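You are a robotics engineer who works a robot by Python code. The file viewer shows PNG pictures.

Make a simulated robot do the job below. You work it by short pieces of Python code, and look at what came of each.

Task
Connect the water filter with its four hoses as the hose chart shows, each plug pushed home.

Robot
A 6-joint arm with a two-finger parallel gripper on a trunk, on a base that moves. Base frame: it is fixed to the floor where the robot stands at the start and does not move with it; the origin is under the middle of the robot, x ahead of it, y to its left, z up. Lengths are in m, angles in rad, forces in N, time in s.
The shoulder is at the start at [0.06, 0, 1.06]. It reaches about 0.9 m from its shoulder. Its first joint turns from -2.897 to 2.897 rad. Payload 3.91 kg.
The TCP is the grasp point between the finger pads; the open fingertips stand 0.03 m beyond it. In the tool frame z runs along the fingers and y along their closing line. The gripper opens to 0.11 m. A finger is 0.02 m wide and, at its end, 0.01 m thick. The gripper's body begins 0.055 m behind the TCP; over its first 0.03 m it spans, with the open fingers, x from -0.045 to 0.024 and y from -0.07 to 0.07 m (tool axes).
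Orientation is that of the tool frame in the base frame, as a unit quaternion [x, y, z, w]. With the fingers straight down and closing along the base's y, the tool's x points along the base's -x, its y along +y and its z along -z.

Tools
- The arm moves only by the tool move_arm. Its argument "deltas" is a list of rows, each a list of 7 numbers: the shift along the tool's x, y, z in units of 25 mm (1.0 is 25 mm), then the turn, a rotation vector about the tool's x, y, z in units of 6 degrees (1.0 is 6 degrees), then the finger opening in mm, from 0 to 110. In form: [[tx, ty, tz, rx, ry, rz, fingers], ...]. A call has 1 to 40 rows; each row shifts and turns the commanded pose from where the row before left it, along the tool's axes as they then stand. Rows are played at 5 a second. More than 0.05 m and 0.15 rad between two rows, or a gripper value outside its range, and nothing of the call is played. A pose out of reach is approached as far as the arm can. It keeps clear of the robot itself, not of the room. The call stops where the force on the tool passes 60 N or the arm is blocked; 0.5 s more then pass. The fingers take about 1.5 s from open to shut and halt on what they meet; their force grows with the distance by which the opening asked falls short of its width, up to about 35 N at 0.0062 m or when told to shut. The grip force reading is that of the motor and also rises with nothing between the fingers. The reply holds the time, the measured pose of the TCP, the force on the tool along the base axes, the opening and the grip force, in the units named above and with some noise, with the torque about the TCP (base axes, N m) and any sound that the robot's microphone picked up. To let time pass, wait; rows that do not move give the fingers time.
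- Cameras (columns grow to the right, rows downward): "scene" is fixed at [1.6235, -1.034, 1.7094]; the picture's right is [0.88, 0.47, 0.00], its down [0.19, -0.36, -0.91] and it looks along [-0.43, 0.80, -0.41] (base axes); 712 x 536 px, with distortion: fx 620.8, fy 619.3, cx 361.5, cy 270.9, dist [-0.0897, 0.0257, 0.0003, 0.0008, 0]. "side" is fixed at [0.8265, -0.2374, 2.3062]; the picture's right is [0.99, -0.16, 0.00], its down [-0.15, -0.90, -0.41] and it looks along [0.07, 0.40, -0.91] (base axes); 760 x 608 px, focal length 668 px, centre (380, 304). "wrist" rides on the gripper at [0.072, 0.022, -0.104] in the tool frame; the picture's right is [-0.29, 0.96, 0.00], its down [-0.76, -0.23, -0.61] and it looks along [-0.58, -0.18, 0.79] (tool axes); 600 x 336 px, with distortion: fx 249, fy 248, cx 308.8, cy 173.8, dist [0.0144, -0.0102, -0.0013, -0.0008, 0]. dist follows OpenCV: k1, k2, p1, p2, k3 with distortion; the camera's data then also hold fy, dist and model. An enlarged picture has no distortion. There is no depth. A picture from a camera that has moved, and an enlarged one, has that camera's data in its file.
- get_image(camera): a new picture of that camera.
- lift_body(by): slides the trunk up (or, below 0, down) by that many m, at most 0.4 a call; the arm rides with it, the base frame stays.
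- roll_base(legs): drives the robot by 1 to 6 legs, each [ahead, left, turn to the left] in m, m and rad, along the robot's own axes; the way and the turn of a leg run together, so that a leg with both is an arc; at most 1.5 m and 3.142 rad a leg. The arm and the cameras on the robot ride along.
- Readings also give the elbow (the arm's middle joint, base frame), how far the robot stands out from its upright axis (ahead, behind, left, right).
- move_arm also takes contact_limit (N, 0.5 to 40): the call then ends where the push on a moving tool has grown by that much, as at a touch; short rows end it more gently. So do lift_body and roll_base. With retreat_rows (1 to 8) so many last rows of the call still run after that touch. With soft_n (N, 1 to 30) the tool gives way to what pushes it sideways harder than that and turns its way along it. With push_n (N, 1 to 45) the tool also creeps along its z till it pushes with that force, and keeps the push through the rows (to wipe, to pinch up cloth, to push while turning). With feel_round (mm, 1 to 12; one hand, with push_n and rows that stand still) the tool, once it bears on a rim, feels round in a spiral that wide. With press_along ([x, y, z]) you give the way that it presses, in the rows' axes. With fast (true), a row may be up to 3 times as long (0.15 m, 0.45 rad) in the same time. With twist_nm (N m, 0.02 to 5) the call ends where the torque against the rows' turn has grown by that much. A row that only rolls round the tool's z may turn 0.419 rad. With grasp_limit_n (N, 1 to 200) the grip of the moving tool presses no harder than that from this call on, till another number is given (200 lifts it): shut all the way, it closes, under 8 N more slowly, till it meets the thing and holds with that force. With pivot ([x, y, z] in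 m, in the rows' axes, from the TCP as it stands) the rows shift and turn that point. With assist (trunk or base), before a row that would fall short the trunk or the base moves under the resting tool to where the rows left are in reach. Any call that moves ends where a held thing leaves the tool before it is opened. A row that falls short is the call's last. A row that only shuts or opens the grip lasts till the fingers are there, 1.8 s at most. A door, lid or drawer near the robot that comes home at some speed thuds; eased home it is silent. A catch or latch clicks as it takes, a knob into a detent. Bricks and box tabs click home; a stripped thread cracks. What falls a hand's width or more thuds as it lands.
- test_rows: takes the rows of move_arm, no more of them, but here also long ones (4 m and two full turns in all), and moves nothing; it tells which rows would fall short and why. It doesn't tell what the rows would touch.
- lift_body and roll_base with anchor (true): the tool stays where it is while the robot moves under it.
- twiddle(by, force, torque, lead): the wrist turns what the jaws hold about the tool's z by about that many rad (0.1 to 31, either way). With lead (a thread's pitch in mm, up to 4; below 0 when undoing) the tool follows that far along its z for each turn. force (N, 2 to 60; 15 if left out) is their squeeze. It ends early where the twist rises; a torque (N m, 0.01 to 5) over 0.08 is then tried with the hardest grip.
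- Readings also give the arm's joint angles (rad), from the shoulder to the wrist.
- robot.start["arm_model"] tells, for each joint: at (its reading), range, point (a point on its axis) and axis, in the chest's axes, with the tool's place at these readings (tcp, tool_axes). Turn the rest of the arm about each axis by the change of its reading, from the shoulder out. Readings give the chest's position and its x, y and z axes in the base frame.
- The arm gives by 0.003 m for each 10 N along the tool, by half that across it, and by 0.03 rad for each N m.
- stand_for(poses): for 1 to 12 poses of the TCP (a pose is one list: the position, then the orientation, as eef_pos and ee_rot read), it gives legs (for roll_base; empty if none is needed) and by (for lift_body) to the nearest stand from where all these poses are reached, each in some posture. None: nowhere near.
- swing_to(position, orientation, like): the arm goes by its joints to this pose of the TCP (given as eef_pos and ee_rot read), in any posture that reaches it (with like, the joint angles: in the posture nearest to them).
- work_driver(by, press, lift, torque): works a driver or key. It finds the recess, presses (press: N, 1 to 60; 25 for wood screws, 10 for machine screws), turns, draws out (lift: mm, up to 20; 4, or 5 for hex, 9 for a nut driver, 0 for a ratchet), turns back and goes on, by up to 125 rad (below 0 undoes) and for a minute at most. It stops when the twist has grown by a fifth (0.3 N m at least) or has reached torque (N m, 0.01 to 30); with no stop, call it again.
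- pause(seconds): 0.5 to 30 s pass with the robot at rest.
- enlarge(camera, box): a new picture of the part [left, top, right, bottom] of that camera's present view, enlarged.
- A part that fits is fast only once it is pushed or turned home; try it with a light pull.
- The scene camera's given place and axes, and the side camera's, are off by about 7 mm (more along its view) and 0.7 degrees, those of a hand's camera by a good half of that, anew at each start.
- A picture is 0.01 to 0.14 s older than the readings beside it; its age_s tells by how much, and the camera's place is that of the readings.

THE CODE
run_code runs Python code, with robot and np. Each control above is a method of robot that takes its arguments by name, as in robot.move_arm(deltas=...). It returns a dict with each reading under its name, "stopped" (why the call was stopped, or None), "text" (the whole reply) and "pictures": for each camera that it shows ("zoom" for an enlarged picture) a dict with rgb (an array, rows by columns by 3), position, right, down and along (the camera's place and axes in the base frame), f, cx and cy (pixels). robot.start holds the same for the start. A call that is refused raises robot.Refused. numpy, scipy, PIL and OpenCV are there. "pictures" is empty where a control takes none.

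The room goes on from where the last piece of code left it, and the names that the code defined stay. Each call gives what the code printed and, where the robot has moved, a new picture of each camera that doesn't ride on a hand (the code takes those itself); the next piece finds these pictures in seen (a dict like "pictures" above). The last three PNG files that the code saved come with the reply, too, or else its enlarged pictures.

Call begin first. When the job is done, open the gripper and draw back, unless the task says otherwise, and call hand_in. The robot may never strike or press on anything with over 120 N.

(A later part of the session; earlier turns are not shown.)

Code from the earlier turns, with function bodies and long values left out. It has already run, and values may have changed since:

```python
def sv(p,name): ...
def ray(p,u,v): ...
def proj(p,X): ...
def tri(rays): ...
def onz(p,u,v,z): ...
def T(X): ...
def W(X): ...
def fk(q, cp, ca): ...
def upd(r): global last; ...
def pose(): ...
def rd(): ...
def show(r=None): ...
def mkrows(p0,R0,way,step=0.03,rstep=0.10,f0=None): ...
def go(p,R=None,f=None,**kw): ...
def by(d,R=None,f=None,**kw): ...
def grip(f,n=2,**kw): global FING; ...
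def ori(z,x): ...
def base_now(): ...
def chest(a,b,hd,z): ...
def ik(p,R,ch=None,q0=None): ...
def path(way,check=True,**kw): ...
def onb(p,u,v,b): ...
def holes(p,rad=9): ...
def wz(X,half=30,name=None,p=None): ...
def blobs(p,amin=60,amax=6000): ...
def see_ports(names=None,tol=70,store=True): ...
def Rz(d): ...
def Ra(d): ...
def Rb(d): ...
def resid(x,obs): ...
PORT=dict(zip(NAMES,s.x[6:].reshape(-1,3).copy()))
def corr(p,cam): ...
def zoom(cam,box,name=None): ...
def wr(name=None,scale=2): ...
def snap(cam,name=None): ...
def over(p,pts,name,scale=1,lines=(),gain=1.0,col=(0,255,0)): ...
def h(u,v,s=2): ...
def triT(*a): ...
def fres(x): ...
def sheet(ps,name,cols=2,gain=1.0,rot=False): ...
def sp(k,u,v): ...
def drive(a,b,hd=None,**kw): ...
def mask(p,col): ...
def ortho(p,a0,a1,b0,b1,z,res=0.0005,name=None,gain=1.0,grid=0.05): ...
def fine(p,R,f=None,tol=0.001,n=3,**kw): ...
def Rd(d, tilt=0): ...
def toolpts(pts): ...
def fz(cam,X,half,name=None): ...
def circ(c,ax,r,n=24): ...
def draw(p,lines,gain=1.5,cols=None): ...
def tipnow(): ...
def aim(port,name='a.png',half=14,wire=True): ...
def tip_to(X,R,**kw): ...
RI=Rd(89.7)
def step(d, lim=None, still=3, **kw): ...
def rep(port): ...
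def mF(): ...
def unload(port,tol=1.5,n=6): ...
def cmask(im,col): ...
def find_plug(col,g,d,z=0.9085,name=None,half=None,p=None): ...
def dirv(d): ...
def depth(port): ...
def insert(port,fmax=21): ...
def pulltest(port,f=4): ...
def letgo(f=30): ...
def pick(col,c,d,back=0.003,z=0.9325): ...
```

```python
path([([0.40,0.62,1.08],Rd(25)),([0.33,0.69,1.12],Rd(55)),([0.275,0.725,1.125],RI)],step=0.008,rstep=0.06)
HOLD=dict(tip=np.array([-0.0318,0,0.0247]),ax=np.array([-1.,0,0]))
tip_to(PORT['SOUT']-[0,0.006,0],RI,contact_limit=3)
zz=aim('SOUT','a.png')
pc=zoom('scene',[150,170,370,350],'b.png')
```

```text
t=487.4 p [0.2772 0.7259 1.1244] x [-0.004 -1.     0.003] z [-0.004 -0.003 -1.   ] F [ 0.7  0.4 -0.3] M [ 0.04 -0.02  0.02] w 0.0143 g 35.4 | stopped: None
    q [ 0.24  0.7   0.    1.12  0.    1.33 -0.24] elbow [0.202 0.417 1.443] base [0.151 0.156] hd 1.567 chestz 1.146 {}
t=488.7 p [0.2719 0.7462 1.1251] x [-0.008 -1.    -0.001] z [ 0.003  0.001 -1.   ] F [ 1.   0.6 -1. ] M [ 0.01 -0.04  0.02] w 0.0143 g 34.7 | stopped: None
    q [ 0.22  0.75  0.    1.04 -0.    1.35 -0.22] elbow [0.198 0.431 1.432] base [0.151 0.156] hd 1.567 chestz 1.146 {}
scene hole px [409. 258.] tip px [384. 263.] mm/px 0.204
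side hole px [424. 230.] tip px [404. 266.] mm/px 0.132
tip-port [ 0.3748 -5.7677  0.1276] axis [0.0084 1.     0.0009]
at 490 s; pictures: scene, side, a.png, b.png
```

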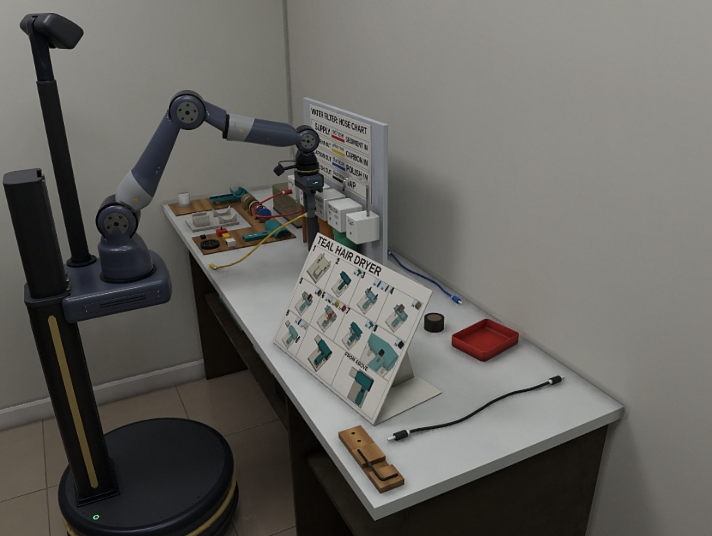

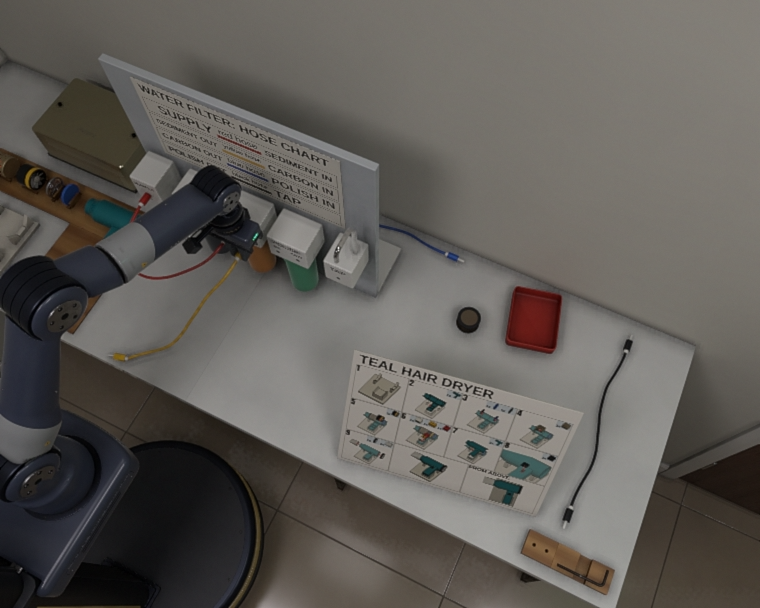

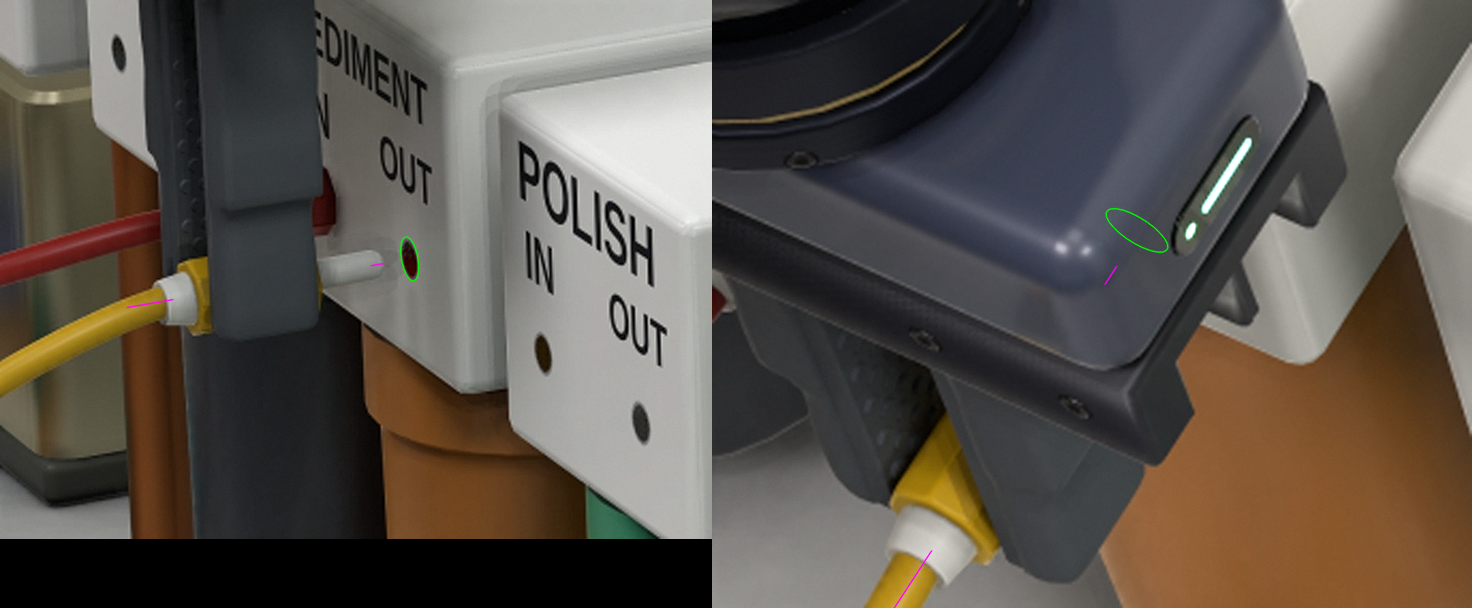

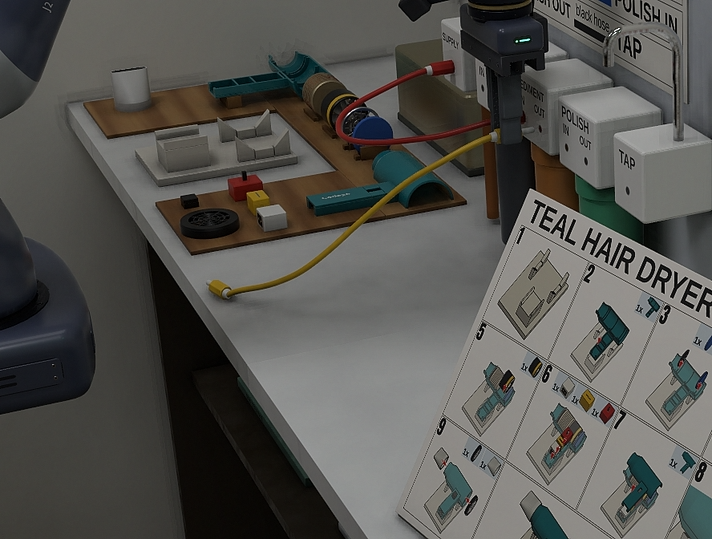

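```python
step([0,0,0])
ok=insert('SOUT')
if ok and depth('SOUT')>0.0135:
    pulltest('SOUT',2.5); letgo(28)
    go([0.22,0.66,1.20],RI,quiet=True)
    zz=aim('SOUT','a.png',wire=False)
    ps=snap('side'); print(T(onz(ps,122,357,0.909)))
```

```text
tip-port mm [-1.3 -4.7 -0.8] F [ 0.1 -0.  -0.2] M [ 0.03 -0.02  0.02] w 0.0143  ['mean force: [0.26, 0.13, -0.17]']
tip-port mm [-1.  -3.3  0.2] F [-0.1  0.5  0.6] M [-0.01  0.02  0.  ] w 0.0143  ['mean force: [0.02, -0.1, -0.22]']
tip-port mm [-1.3  0.4  2.1] F [ 0.9  0.3 -0.2] M [0.01 0.03 0.  ] w 0.0143  ['mean force: [0.53, -0.11, -0.3]']
tip-port mm [-1.3  0.8  3. ] F [-0.1  0.4 -0.3] M [ 0.02 -0.01  0.  ] w 0.0143  ['mean force: [-0.08, -0.08, -0.17]']
tip-port mm [-2.1  2.3  1.1] F [ 1.6 -2.4 -1. ] M [-0.09 -0.01 -0.06] w 0.0143  ['mean force: [-0.27, -2.44, -1.19]']
tip-port mm [-0.5  2.8 -0.1] F [ 1.6 -3.8 -3.7] M [-0.14  0.   -0.04] w 0.0143  ['mean force: [-1.18, -3.01, -2.87]']
tip-port mm [-1.2  6.  -0. ] F [ 1.5 -2.3 -2.6] M [-0.11 -0.02  0.  ] w 0.0143  ['mean force: [-0.87, -2.87, -2.58]']
tip-port mm [-0.8  7.7  0.1] F [ 1.1 -2.6 -1.6] M [-0.15 -0.05 -0.02] w 0.0143  ['mean force: [-0.99, -3.24, -2.38]']
tip-port mm [-0.6 10.1  0.2] F [ 1.9 -2.8 -0.2] M [-0.11 -0.04 -0.04] w 0.0143  ['mean force: [-0.44, -3.67, -1.23]']
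tip-port mm [-1.1 11.1 -1.2] F [ 1.7 -5.9 -0.9] M [-0.15 -0.05 -0.05] w 0.0143  ['mean force: [-1.91, -5.17, -0.75]']
tip-port mm [ 1.1 12.2 -0.5] F [ 0.9 -9.5 -0.6] M [-0.22  0.    0.02] w 0.0143  ['mean force: [-5.28, -7.3, -0.29]']
tip-port mm [ 1.1 12.7 -0.5] F [  1.6 -11.3   0.4] M [-0.27 -0.07 -0.06] w 0.0143  ['mean force: [-5.13, -9.68, -0.03]']
tip-port mm [-0.2 14.7 -0.7] F [ 1.1 -9.4 -0.3] M [-0.24  0.01 -0.06] w 0.0143  ['mean force: [-6.57, -10.61, 0.17]']
tip-port mm [-0.2 16.4 -1. ] F [-0.9 -9.9  0. ] M [-0.26  0.02  0.04] w 0.0143  ['mean force: [-6.57, -7.72, -0.1]', 'heard: snap']
tip-port mm [-0.3 16.4 -1.1] F [  1.9 -13.5  -1. ] M [-0.28 -0.    0.02] w 0.0143  ['mean force: [-7.27, -11.88, -0.67]']
tip-port mm [-0.2 16.4 -1.2] F [  0.5 -16.4  -0.5] M [-0.37 -0.01  0.05] w 0.0143  ['mean force: [-9.31, -13.22, -0.47]']
tip-port mm [-0.2 16.4 -1.2] F [ -0.5 -21.1   0.1] M [-0.41 -0.01  0.07] w 0.0143  ['mean force: [-12.54, -17.43, -0.19]']
heard ['snap'] depth 16.4
tip-port mm [-0.1 16.3 -1. ] F [ 1.9  5.  -1.9] M [ 0.06 -0.07 -0.01] w 0.0143  ['mean force: [3.91, 2.33, -0.91]']
pull: moved 0.2 mm at 4.2 N
tip-port mm [-0.1 16.3 -1. ] F [0.6 3.3 0.4] M [ 0.05 -0.07 -0.02] w 0.0143  ['mean force: [3.04, 1.54, 0.54]']
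t=516.9 p [0.2722 0.7678 1.1227] x [-0.007 -1.    -0.003] z [-0.001  0.003 -1.   ] F [-0.2 -0.4 -0.4] M [-0.02 -0.   -0.01] w 0.0282 g 0.2 | stopped: None
    q [ 0.22  0.81  0.    0.93  0.    1.39 -0.21] elbow [0.201 0.448 1.419] base [0.151 0.156] hd 1.567 chestz 1.145 {}
t=518.9 p [0.2729 0.761  1.1866] x [-0.007 -1.    -0.003] z [-0.001  0.003 -1.   ] F [ 0.8 -0.9  0.6] M [ 0.02  0.01 -0.02] w 0.0282 g 0.1 | stopped: None
    q [ 0.22  0.76  0.    0.84  0.    1.54 -0.22] elbow [0.199 0.436 1.43 ] base [0.151 0.156] hd 1.567 chestz 1.145 {}
scene hole px [409. 258.] tip px [-140.  -83.] mm/px 0.204
side hole px [424. 230.] tip px [-462.  370.] mm/px 0.132
tip-port [-54.8118 -92.7488  71.1566] axis [0.0067 1.     0.0018]
[0.0809 0.4837 0.909 ]
at 520 s; pictures: scene, side, a.png
```

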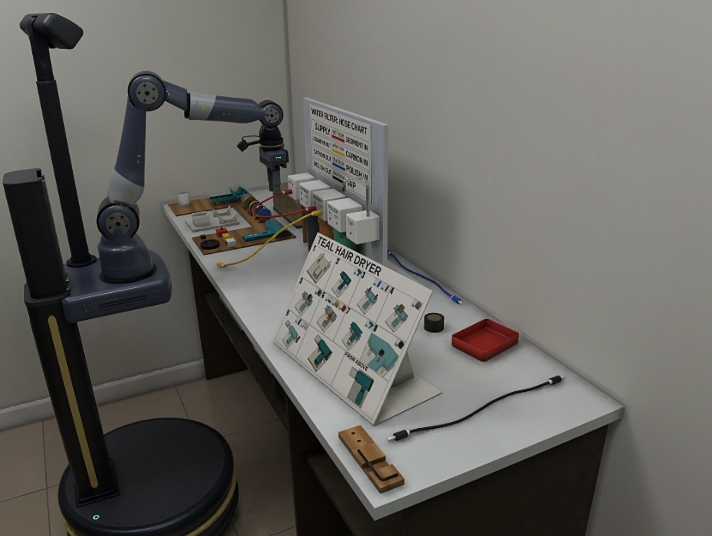

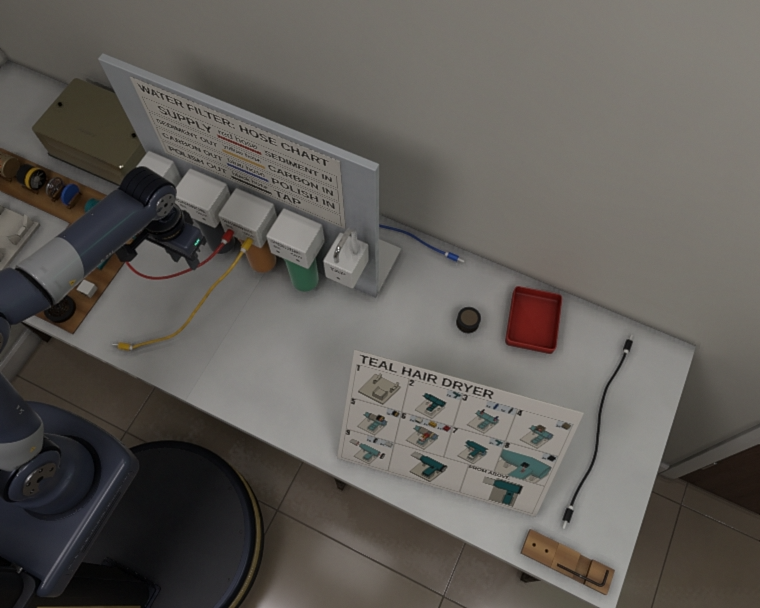

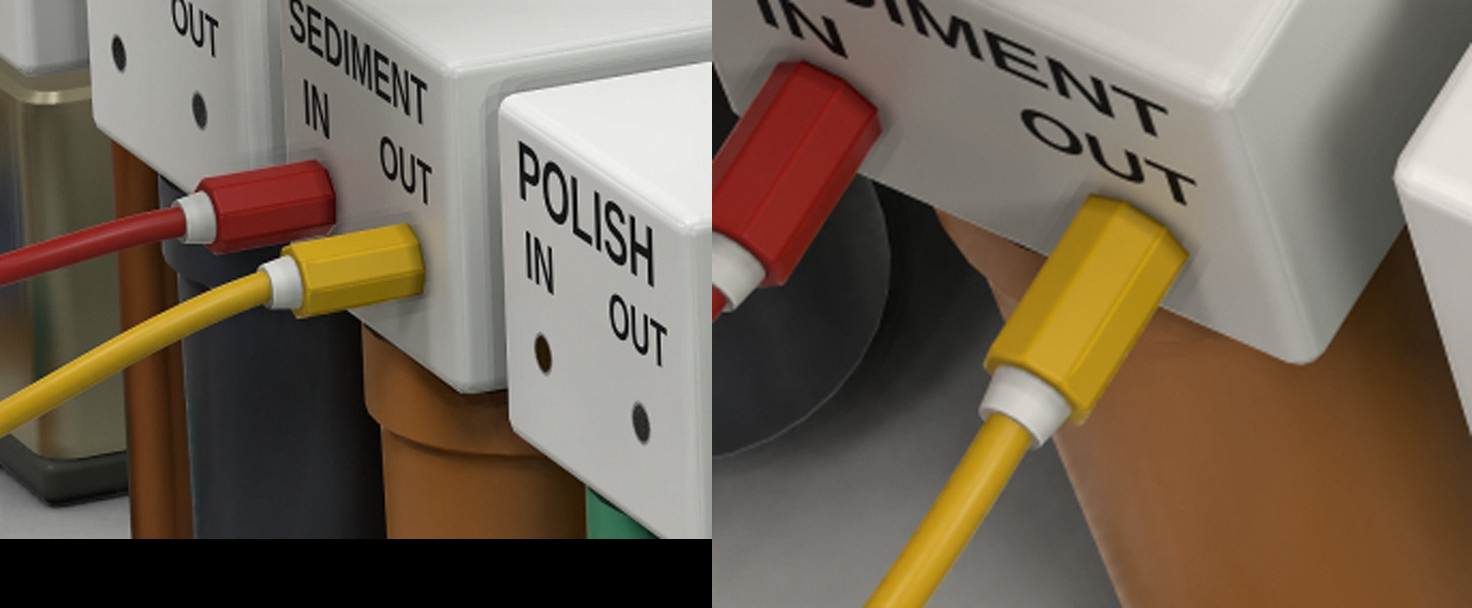

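```python
g=T(onz(ps,125,346,0.909)); print(g)
path([([0.13,0.54,1.19],Rd(150)),([g[0],g[1]-0.01,1.15],Rd(200),50),([g[0],g[1]-0.01,1.03],Rd(200))])
c,d=find_plug('yellow',g,200,name='a.png')
wr('b.png');
```

```text
[0.072  0.5081 0.909 ]
t=526.1 p [0.0735 0.5014 1.0339] x [0.939 0.345 0.003] z [ 0.005 -0.004 -1.   ] F [ 0.2 -0.3  0.3] M [-0.02  0.01  0.02] w 0.0505 g 0.2 | stopped: None
    q [-0.26  0.32  0.    2.05 -0.    0.78 -1.66] elbow [0.126 0.296 1.5  ] base [0.151 0.156] hd 1.567 chestz 1.146 {}
plug [0.0728 0.5043] dir 193.8 width 15.3 len 27.3
at 526 s; pictures: scene, side, a.png, b.png
```

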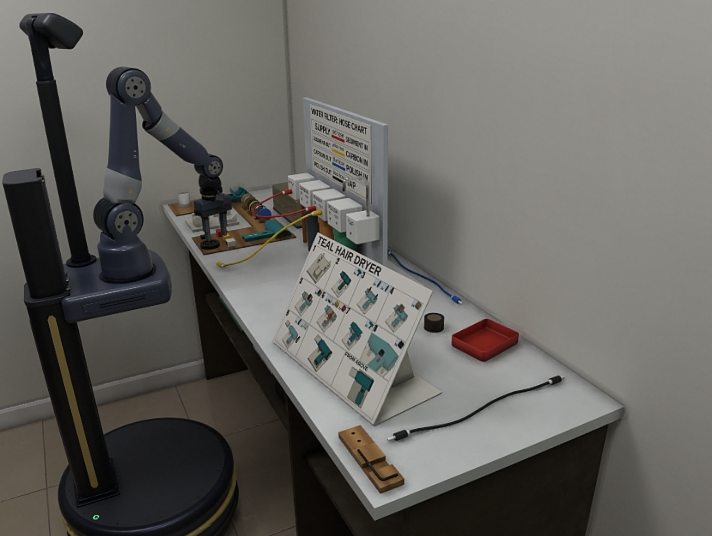

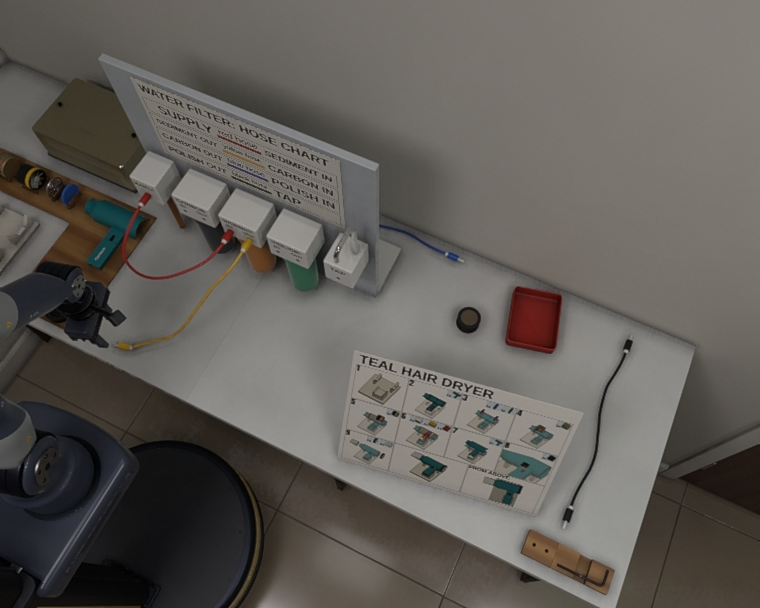

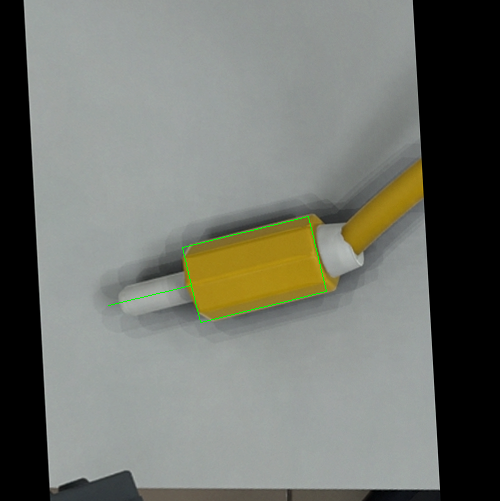

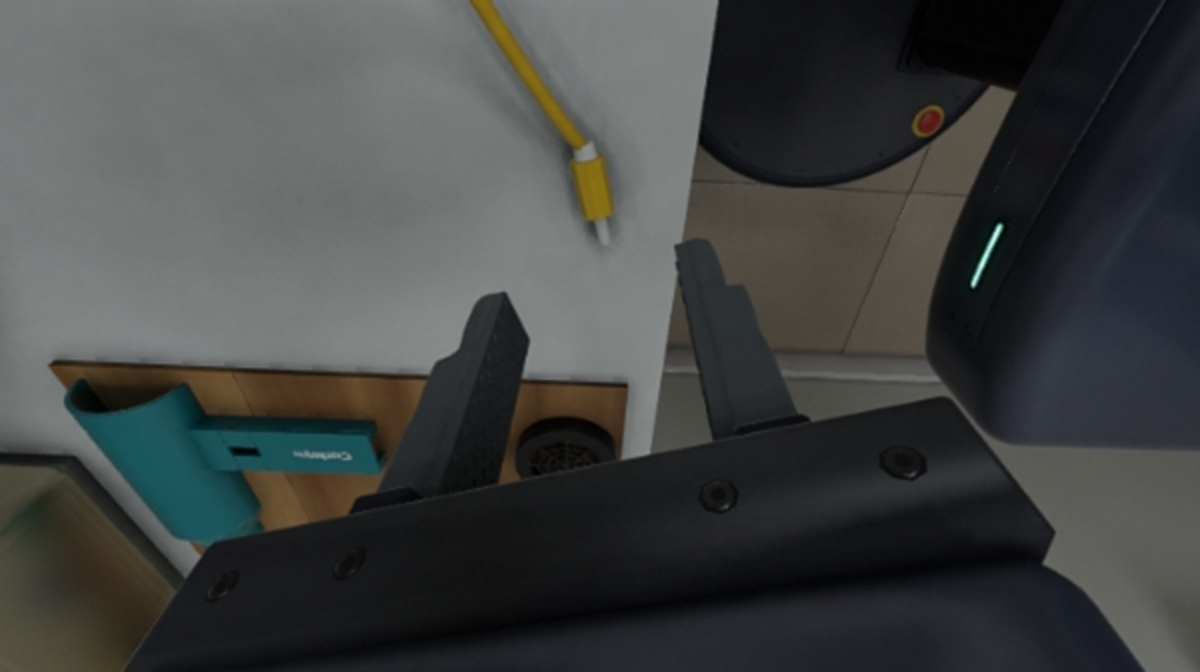

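```python
c,d=pick('yellow',c,d)
path([([0.08,0.51,0.98],Rd(d)),([0.07,0.53,1.15],Rd(195)),([0.07,0.63,1.16],Rd(150)),([0.105,0.70,1.14],Rd(105)),([0.114,0.725,1.126],RI)],step=0.012,rstep=0.07)
HOLD=dict(tip=np.array([-0.0318,0,0.0245]),ax=np.array([-1.,0,0]))
tip_to(PORT['CIN']-[0,0.008,0],RI,contact_limit=3)
zz=aim('CIN','a.png')
pc=zoom('scene',[210,140,370,280],'c.png')
```

```text
t=527.8 p [0.0754 0.5052 0.9603] x [0.972 0.234 0.002] z [ 0.001  0.003 -1.   ] F [-0.9  0.  -0.4] M [-0.02 -0.01  0.03] w 0.0365 g 0.0 | stopped: None
    q [-0.24  0.54  0.    2.08  0.    0.52 -1.57] elbow [0.111 0.369 1.47 ] base [0.151 0.156] hd 1.567 chestz 1.146 {}
plug [0.0728 0.504 ] dir 194.5 width 15.2 len 28.3
t=529.9 p [0.0763 0.505  0.9337] x [0.967 0.254 0.002] z [ 0.001  0.003 -1.   ] F [-0.9 -0.4  0.4] M [-0.02 -0.01 -0.02] w 0.0302 g 0.1 | stopped: None
    q [-0.24  0.63  0.    2.08 -0.    0.43 -1.59] elbow [0.102 0.394 1.455] base [0.151 0.156] hd 1.567 chestz 1.146 {}
t=531.3 p [0.0766 0.5051 0.9333] x [0.967 0.254 0.002] z [ 0.001  0.003 -1.   ] F [ 0.4 -0.4 -0.2] M [ 0.02  0.   -0.01] w 0.0147 g 34.9 | stopped: None
    q [-0.24  0.63  0.    2.08 -0.    0.43 -1.58] elbow [0.101 0.396 1.458] base [0.151 0.156] hd 1.567 chestz 1.146 {}
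t=542.4 p [0.1156 0.7246 1.1236] x [-0.007 -1.     0.003] z [ 0.001 -0.003 -1.   ] F [-0.1  0.4 -0.4] M [0.01 0.01 0.03] w 0.0148 g 34.8 | stopped: None
    q [-0.06  0.66  0.    1.19  0.    1.29  0.07] elbow [0.136 0.411 1.451] base [0.151 0.156] hd 1.567 chestz 1.146 {}
t=544.2 p [0.1145 0.7436 1.1256] x [-0.004 -1.     0.   ] z [ 0.  0. -1.] F [ 0.3 -0.   0.4] M [0.   0.01 0.02] w 0.0148 g 35.2 | stopped: None
    q [-0.06  0.71  0.    1.1   0.    1.33  0.07] elbow [0.136 0.424 1.439] base [0.151 0.156] hd 1.567 chestz 1.145 {}
scene hole px [411. 264.] tip px [373. 267.] mm/px 0.219
side hole px [433. 230.] tip px [398. 282.] mm/px 0.138
tip-port [ 0.6012 -9.0478  0.8   ] axis [0.004 1.    0.   ]
at 544 s; pictures: scene, side, b.png, a.png, c.png
```

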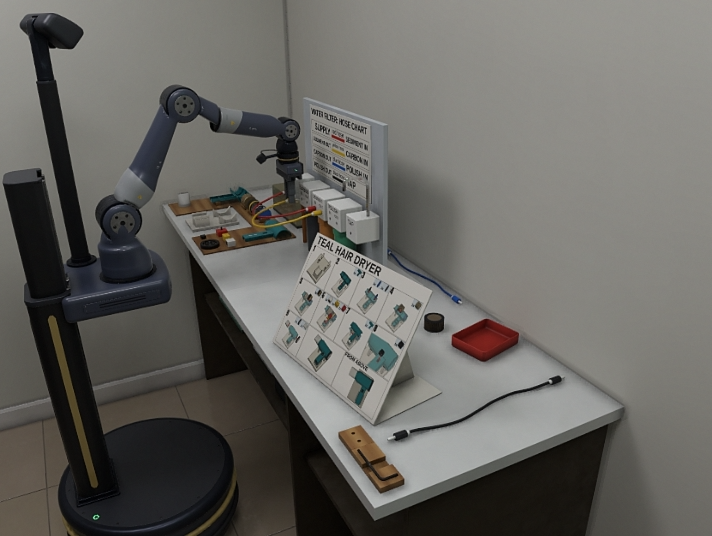

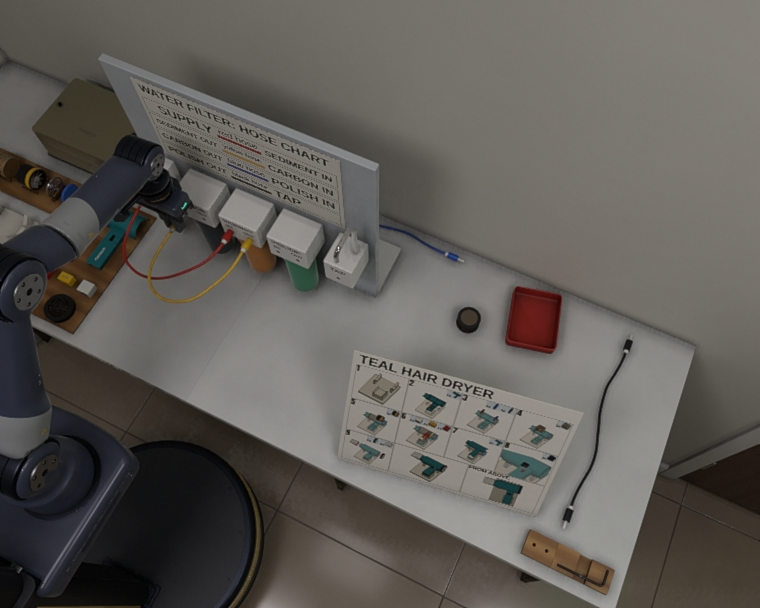

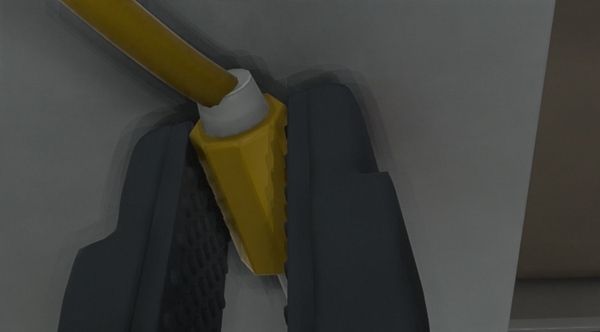

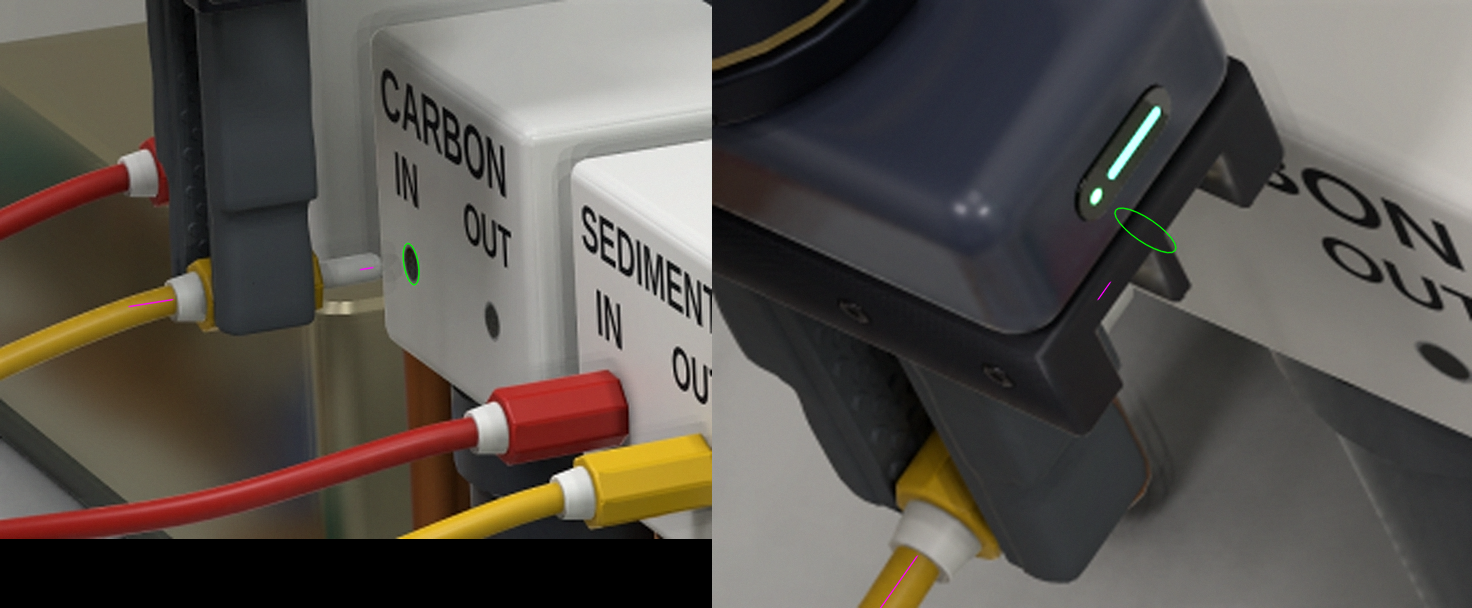

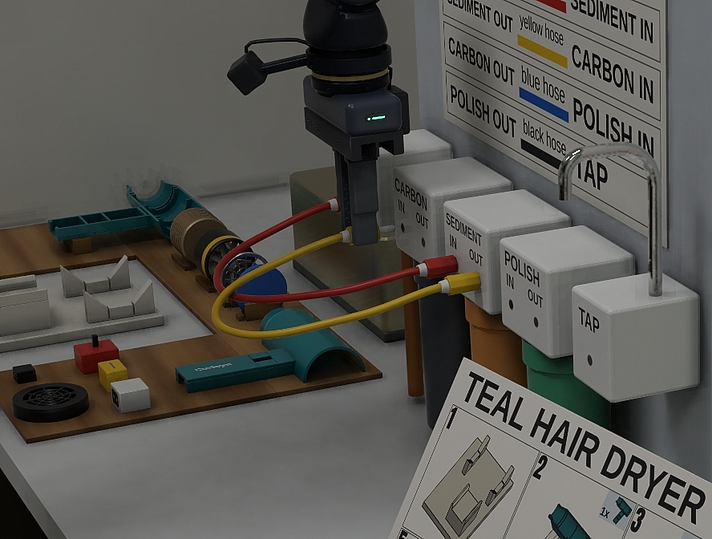

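```python
HOLD['tip']=np.array([-0.0325,0,0.0245])
step([0,0,0])
ok=insert('CIN')
if ok and depth('CIN')>0.0135:
    pulltest('CIN',2.5); letgo(28)
    go([0.14,0.66,1.25],RI,quiet=True)
    go([0.16,0.50,1.30],RI,quiet=True)
    zz=aim('CIN','a.png',wire=False)
```

```text
tip-port mm [-0.5 -6.7  0.2] F [-0.   0.6 -0.5] M [ 0.02  0.03 -0.03] w 0.0148  ['mean force: [-0.14, 0.16, 0.07]']
tip-port mm [-0.7 -5.3 -0.9] F [-0.3  0.  -0.1] M [ 0.03  0.01 -0.03] w 0.0148  ['mean force: [-0.21, 0.2, -0.08]']
tip-port mm [-0.3 -1.9 -0.8] F [ 0.1  0.8 -0.6] M [-0.02  0.02 -0.01] w 0.0148  ['mean force: [-0.53, 0.05, -0.04]']
tip-port mm [-1.3  1.   0.2] F [-0.8 -0.3 -0.5] M [-0.01  0.04  0.03] w 0.0147  ['mean force: [-0.29, 0.03, -0.3]']
tip-port mm [-1.6  1.5 -0.9] F [-0.5 -0.3 -0.5] M [-0.   -0.03 -0.05] w 0.0147  ['mean force: [0.48, -0.36, 0.02]']
tip-port mm [-0.3  3.7  0.1] F [-0.8 -0.8 -1.4] M [ 0.    0.01 -0.02] w 0.0147  ['mean force: [-0.81, -0.26, -0.86]']
tip-port mm [-0.3  4.9 -0.7] F [-0.1 -3.1  0.3] M [-0.09 -0.01  0.  ] w 0.0147  ['mean force: [-2.25, -2.73, -0.63]']
tip-port mm [0.4 5.8 0.8] F [-1.3 -4.4 -1.3] M [-0.11  0.02  0.05] w 0.0147  ['mean force: [-3.08, -3.41, 0.06]']
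tip-port mm [ 0.9  8.  -0.1] F [-4.1 -3.2 -0.3] M [-0.1   0.08  0.1 ] w 0.0147  ['mean force: [-4.25, -1.14, 0.08]']
tip-port mm [0.  9.7 0.6] F [-3.  -4.6 -0.6] M [-0.14  0.05  0.07] w 0.0147  ['mean force: [-5.17, -2.16, -0.49]']
tip-port mm [-0.2 10.3 -0.5] F [-1.4 -7.1 -0.4] M [-0.17  0.05  0.04] w 0.0147  ['mean force: [-4.3, -4.95, -0.34]']
tip-port mm [-0.2  9.4 -0.9] F [ -0.2 -10.   -0.2] M [-0.26  0.   -0.02] w 0.0147  ['mean force: [-5.44, -8.16, -0.36]']
tip-port mm [-1.1 12.  -0. ] F [  1.7 -13.   -0.6] M [-0.32 -0.04 -0.03] w 0.0147  ['mean force: [-6.08, -10.73, -0.16]']
tip-port mm [-0.2 15.7 -0. ] F [-1.  -9.3  0.1] M [-0.26  0.06  0.02] w 0.0147  ['mean force: [-6.32, -7.92, 0.24]', 'heard: snap']
tip-port mm [-0.8 14.6 -0.3] F [ -0.3 -11.2   0.4] M [-0.3   0.06 -0.01] w 0.0147  ['mean force: [-7.28, -8.73, 0.05]']
tip-port mm [-0.8 14.7 -0.3] F [ -1.8 -19.6  -0.3] M [-0.39  0.03  0.07] w 0.0147  ['mean force: [-12.34, -14.41, -0.08]']
tip-port mm [-0.8 14.6 -0.4] F [ -1.9 -22.7   0.5] M [-0.4   0.07  0.06] w 0.0147  ['mean force: [-14.04, -16.2, -0.01]']
heard ['snap'] depth 14.6
tip-port mm [-0.9 14.6 -0.1] F [ 1.   3.5 -1.2] M [ 0.02 -0.02  0.  ] w 0.0147  ['mean force: [2.63, 2.29, -1.18]']
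pull: moved 0.0 mm at 3.4 N
tip-port mm [-0.9 14.6 -0.1] F [ 0.8  1.9 -0.7] M [ 0.01 -0.04  0.05] w 0.0147  ['mean force: [1.25, 1.11, -0.88]']
t=570.4 p [0.1128 0.7662 1.1247] x [-0.004 -1.    -0.003] z [ 0.004  0.003 -1.   ] F [ 0.8 -0.1 -0.2] M [0.03 0.01 0.02] w 0.0288 g 0.1 | stopped: None
    q [-0.06  0.77  0.    1.   -0.    1.36  0.07] elbow [0.136 0.439 1.431] base [0.151 0.156] hd 1.567 chestz 1.146 {}
t=572.4 p [0.1148 0.759  1.1863] x [-0.007 -1.    -0.007] z [ 0.004  0.007 -1.   ] F [-0.2 -1.4 -0.3] M [ 0.01  0.02 -0.01] w 0.0288 g 0.0 | stopped: None
    q [-0.06  0.71  0.    0.92 -0.    1.51  0.07] elbow [0.134 0.424 1.442] base [0.151 0.156] hd 1.567 chestz 1.146 {}
scene hole px [411. 264.] tip px [-777. -369.] mm/px 0.219
side hole px [433. 230.] tip px [-948. 1325.] mm/px 0.138
tip-port [  44.6441 -255.1872  179.5125] axis [ 0.004   1.     -0.0027]
at 576 s; pictures: scene, side, a.png
```

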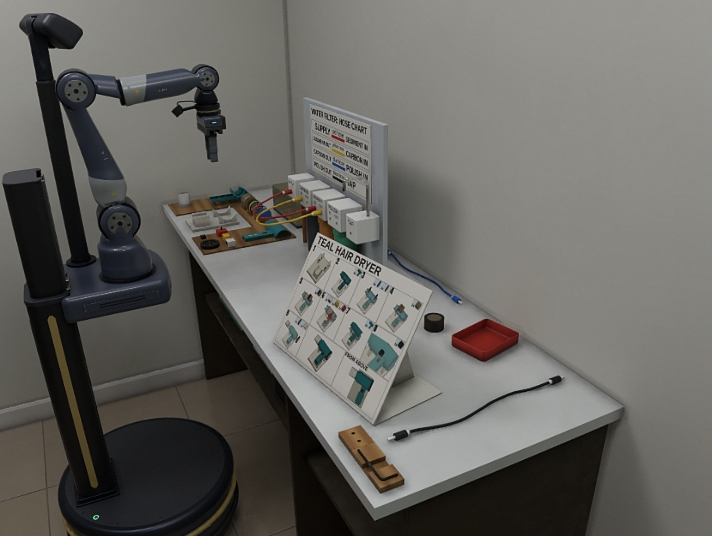

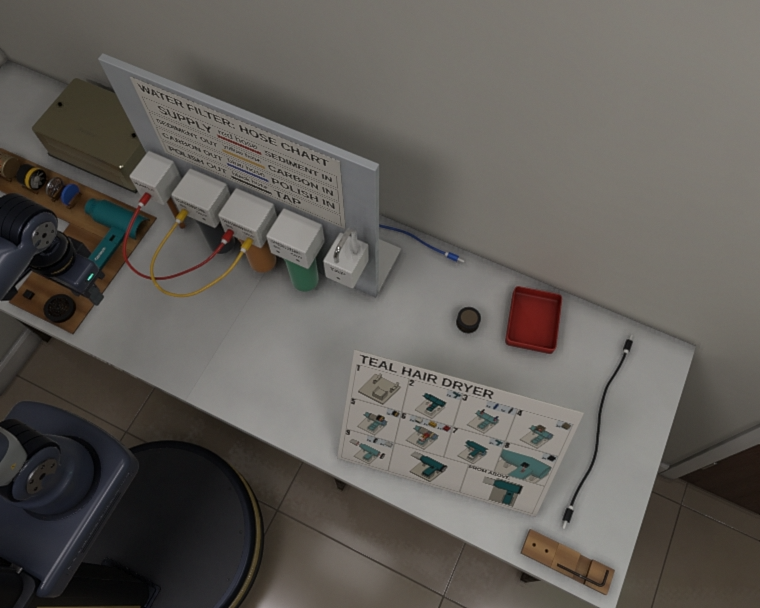

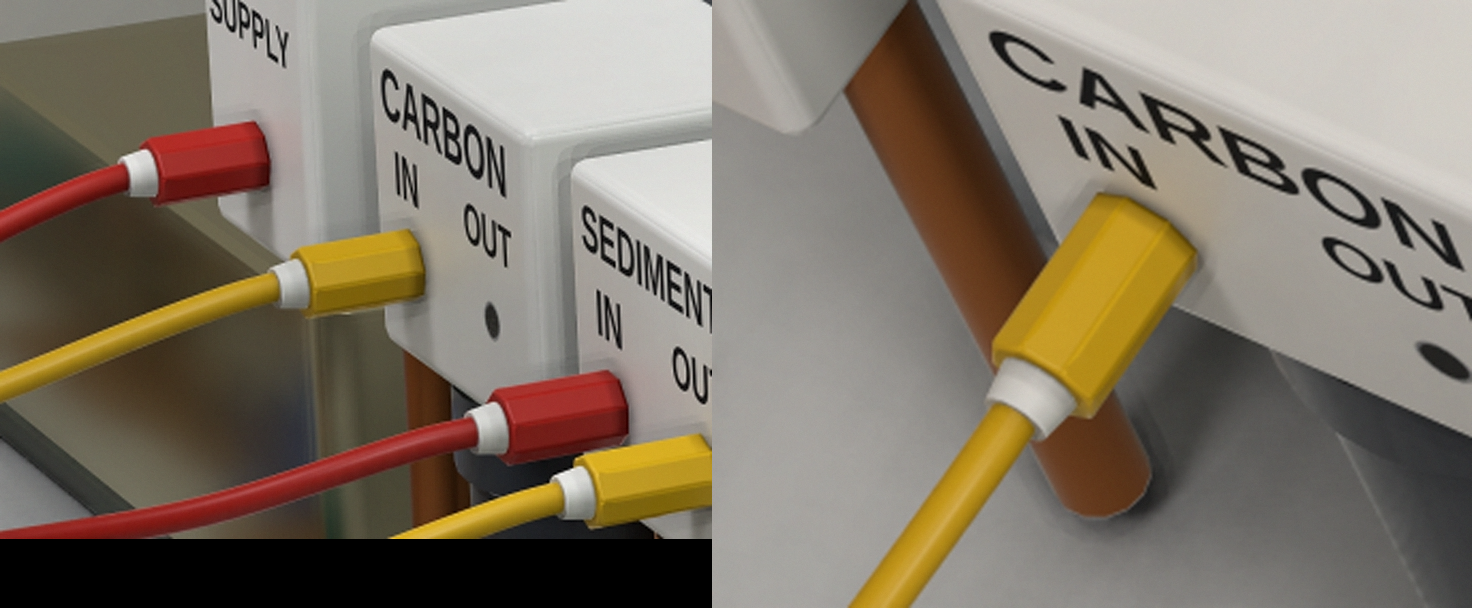

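```python
from scipy.spatial import cKDTree
def quad(p0,p1,p3,s=0.005):
    p0,p1,p3=map(np.array,(p0,p1,p3)); u=np.linspace(0,1,int(np.linalg.norm(p1-p0)/s)+2); v=np.linspace(0,1,int(np.linalg.norm(p3-p0)/s)+2)
    U,V=np.meshgrid(u,v); return p0+U.reshape(-1,1)*(p1-p0)+V.reshape(-1,1)*(p3-p0)
def boxp(lo,hi,s=0.005):
    lo,hi=np.array(lo,float),np.array(hi,float); out=[]
    for i in range(3):
        j,k=(i+1)%3,(i+2)%3
        for v in (lo[i],hi[i]):
            p0=lo.copy(); p0[i]=v; p1=p0.copy(); p1[j]=hi[j]; p3=p0.copy(); p3[k]=hi[k]; out.append(quad(p0,p1,p3,s))
    return np.vstack(out)
OB={'panel':boxp([-0.025,0.856,0.9],[0.526,0.876,1.40]),'boxes':boxp([-0.01,0.783,1.078],[0.509,0.858,1.149]),
 'spout':np.vstack([boxp([0.488,0.82,1.148],[0.5,0.834,1.27]),boxp([0.488,0.752,1.255],[0.5,0.834,1.288]),boxp([0.488,0.751,1.228],[0.5,0.765,1.27])]),
 'sign2':np.vstack([quad([0.614,0.495,0.9],[1.024,0.562,0.9],[0.588,0.642,1.165]),quad([0.614,0.495,0.904],[1.024,0.562,0.904],[0.582,0.69,0.904]),quad([0.685,0.70,0.9],[0.69,0.67,0.9],[0.69,0.645,1.12])]),
 'wall':quad([0.3,1.06,0.9],[1.3,1.06,0.9],[0.3,1.06,1.6]),'cap':boxp([0.745,0.84,0.9],[0.805,0.90,0.94]),'tray':boxp([0.85,0.85,0.9],[1.0,1.03,0.935])}
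TREES={k:cKDTree(v) for k,v in OB.items()}
def armpts(J,p,R,w=0.03):
    P=[];
    for t in np.linspace(0.1,1,12): P.append((J[1]+(J[3]-J[1])*t,0.055,'upper'))
    for t in np.linspace(0,1,4): P.append((J[3]+(J[4]-J[3])*t,0.05,'elbow'))
    for t in np.linspace(0,1,14): P.append((J[4]+(J[5]-J[4])*t,0.042,'fore'))
    P.append((J[5],0.05,'wrist'))
    for zz in np.linspace(-0.2,-0.11,6): P.append((p+R@[0,0,zz],0.04,'flange'))
    for x in boxp([-0.045,-0.07,-0.085],[0.024,0.07,-0.055],0.012): P.append((p+R@x,0.0,'body'))
    for x in boxp([-0.045,-0.055,-0.115],[0.024,0.055,-0.085],0.015): P.append((p+R@x,0.0,'body'))
    P.append((p+R@[0.082,0.027,-0.113],0.025,'cam')); P.append((p+R@[0.06,0.02,-0.135],0.015,'cam'))
    for sgn in (-1,1):
        for zz in np.linspace(-0.055,0.03,10):
            for x in (-0.011,0.011):
                for y in (w/2,w/2+(0.01 if zz>0.008 else 0.016)): P.append((p+R@[x,sgn*y,zz],0.0,'finger'))
    return P
def clear(p,R,ch=None,q0=None,w=0.03,verbose=True,skip=()):
    p=np.array(p,float); q,e,J=ik(p,R,ch,q0); P=armpts(J,p,R,w)
    X=np.array([x[0] for x in P]); r=np.array([x[1] for x in P]); res={}
    for k,t in TREES.items():
        if k in skip: continue
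        d=t.query(X)[0]-r
        if k=='wall': d=OB['wall'][0,1]-X[:,1]-r
        i=d.argmin(); res[k]=(round(float(d[i]),3),P[i][2])
    d=X[:,2]-r-0.9; d[X[:,1]<0.45]=1; i=d.argmin(); res['table']=(round(float(d[i]),4),P[i][2])
    if verbose: print(p.round(3),'q',q.round(2),'err %.4f'%e,{k:v for k,v in sorted(res.items(),key=lambda kv:kv[1][0]) if v[0]<0.06})
    return q,e,res
zs=zoom('side',[370,200,570,360]); ortho(zs,0.45,1.03,0.72,1.10,0.905,0.0005,'a.png',1.4)
zc=zoom('scene',[370,230,540,370]); ortho(zc,0.25,0.85,0.80,1.12,0.905,0.0005,'b.png',1.4)
for base in [(0.45,0.235),(0.52,0.22),(0.40,0.25)]:
    ch=chest(*base,np.pi/2,1.146); print(base)
    for p,R in [([0.645,0.90,1.22],Rd(80,30)),([0.645,0.97,1.05],Rd(85,35)),([0.645,1.03,0.935],Rd(90,30)),([0.645,1.036,0.935],Rd(90,20)),([0.645,0.92,0.933],Rd(30,0))]:
        clear(p,R,ch,[0.3,1,0,0.9,0,1,0])
```

```text
(0.45, 0.235)
[0.645 0.9   1.22 ] q [ 0.34  0.67  0.    0.98  0.1   0.99 -0.19] err 0.0000 {'panel': (0.04, 'body')}
[0.645 0.97  1.05 ] q [ 0.32  0.99  0.    0.97  0.23  0.6  -0.38] err 0.0000 {'panel': (0.054, 'body'), 'spout': (0.055, 'fore')}
[0.645 1.03  0.935] q [ 0.3   1.38  0.    0.51  0.21  0.76 -0.41] err 0.0000 {'table': (0.0035, 'finger'), 'wall': (0.005, 'finger'), 'sign2': (0.014, 'elbow'), 'boxes': (0.048, 'fore'), 'spout': (0.048, 'elbow'), 'panel': (0.051, 'fore')}
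[0.645 1.036 0.935] q [ 0.28  1.58  0.    0.03  0.1   1.19 -0.3 ] err 0.0001 {'sign2': (-0.018, 'upper'), 'wall': (0.001, 'body'), 'table': (0.003, 'finger'), 'boxes': (0.031, 'elbow'), 'panel': (0.042, 'fore'), 'spout': (0.058, 'fore')}
[0.645 0.92  0.933] q [ 0.3   1.31  0.    0.57 -0.    1.26  0.75] err 0.0000 {'table': (0.003, 'finger'), 'panel': (0.018, 'cam'), 'sign2': (0.027, 'elbow'), 'spout': (0.042, 'elbow'), 'boxes': (0.05, 'cam'), 'cap': (0.055, 'body'), 'wall': (0.057, 'body')}
(0.52, 0.22)
[0.645 0.9   1.22 ] q [ 0.2   0.65  0.    0.99  0.02  0.97 -0.03] err 0.0000 {'panel': (0.04, 'body')}
[0.645 0.97  1.05 ] q [ 0.2   0.98  0.    0.98  0.11  0.57 -0.18] err 0.0000 {'panel': (0.054, 'body')}
[0.645 1.03  0.935] q [ 0.19  1.37  0.    0.53  0.14  0.74 -0.27] err 0.0000 {'table': (0.0035, 'finger'), 'wall': (0.005, 'finger'), 'sign2': (0.008, 'elbow')}
[0.645 1.036 0.935] q [ 0.18  1.56  0.    0.07  0.07  1.17 -0.19] err 0.0000 {'sign2': (-0.041, 'upper'), 'wall': (0.001, 'body'), 'table': (0.003, 'finger'), 'boxes': (0.054, 'elbow'), 'panel': (0.056, 'fore')}
[0.645 0.92  0.933] q [ 0.19  1.3   0.    0.59 -0.    1.25  0.86] err 0.0000 {'table': (0.003, 'finger'), 'panel': (0.018, 'cam'), 'sign2': (0.023, 'elbow'), 'boxes': (0.05, 'cam'), 'cap': (0.055, 'body'), 'wall': (0.057, 'body')}
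(0.4, 0.25)
[0.645 0.9   1.22 ] q [ 0.43  0.68  0.    0.95  0.15  1.01 -0.31] err 0.0000 {'panel': (0.04, 'body')}
[0.645 0.97  1.05 ] q [ 0.41  1.    0.    0.95  0.31  0.63 -0.52] err 0.0000 {'spout': (0.042, 'fore'), 'panel': (0.054, 'body')}
[0.645 1.03  0.935] q [ 0.38  1.39  0.    0.49  0.26  0.79 -0.51] err 0.0000 {'table': (0.0035, 'finger'), 'wall': (0.005, 'finger'), 'sign2': (0.023, 'elbow'), 'spout': (0.032, 'elbow'), 'boxes': (0.034, 'fore'), 'panel': (0.043, 'fore')}
[0.645 1.036 0.935] q [ 0.36  1.58  0.    0.03  0.13  1.2  -0.38] err 0.0013 {'wall': (0.001, 'body'), 'table': (0.003, 'finger'), 'sign2': (0.006, 'upper'), 'boxes': (0.015, 'elbow'), 'panel': (0.031, 'fore'), 'spout': (0.044, 'fore')}
[0.645 0.92  0.933] q [ 0.38  1.32  0.    0.55 -0.    1.27  0.67] err 0.0000 {'table': (0.003, 'finger'), 'panel': (0.018, 'cam'), 'spout': (0.026, 'elbow'), 'sign2': (0.034, 'elbow'), 'boxes': (0.044, 'fore'), 'cap': (0.055, 'body'), 'wall': (0.057, 'body')}
at 576 s; pictures: a.png, b.png
```

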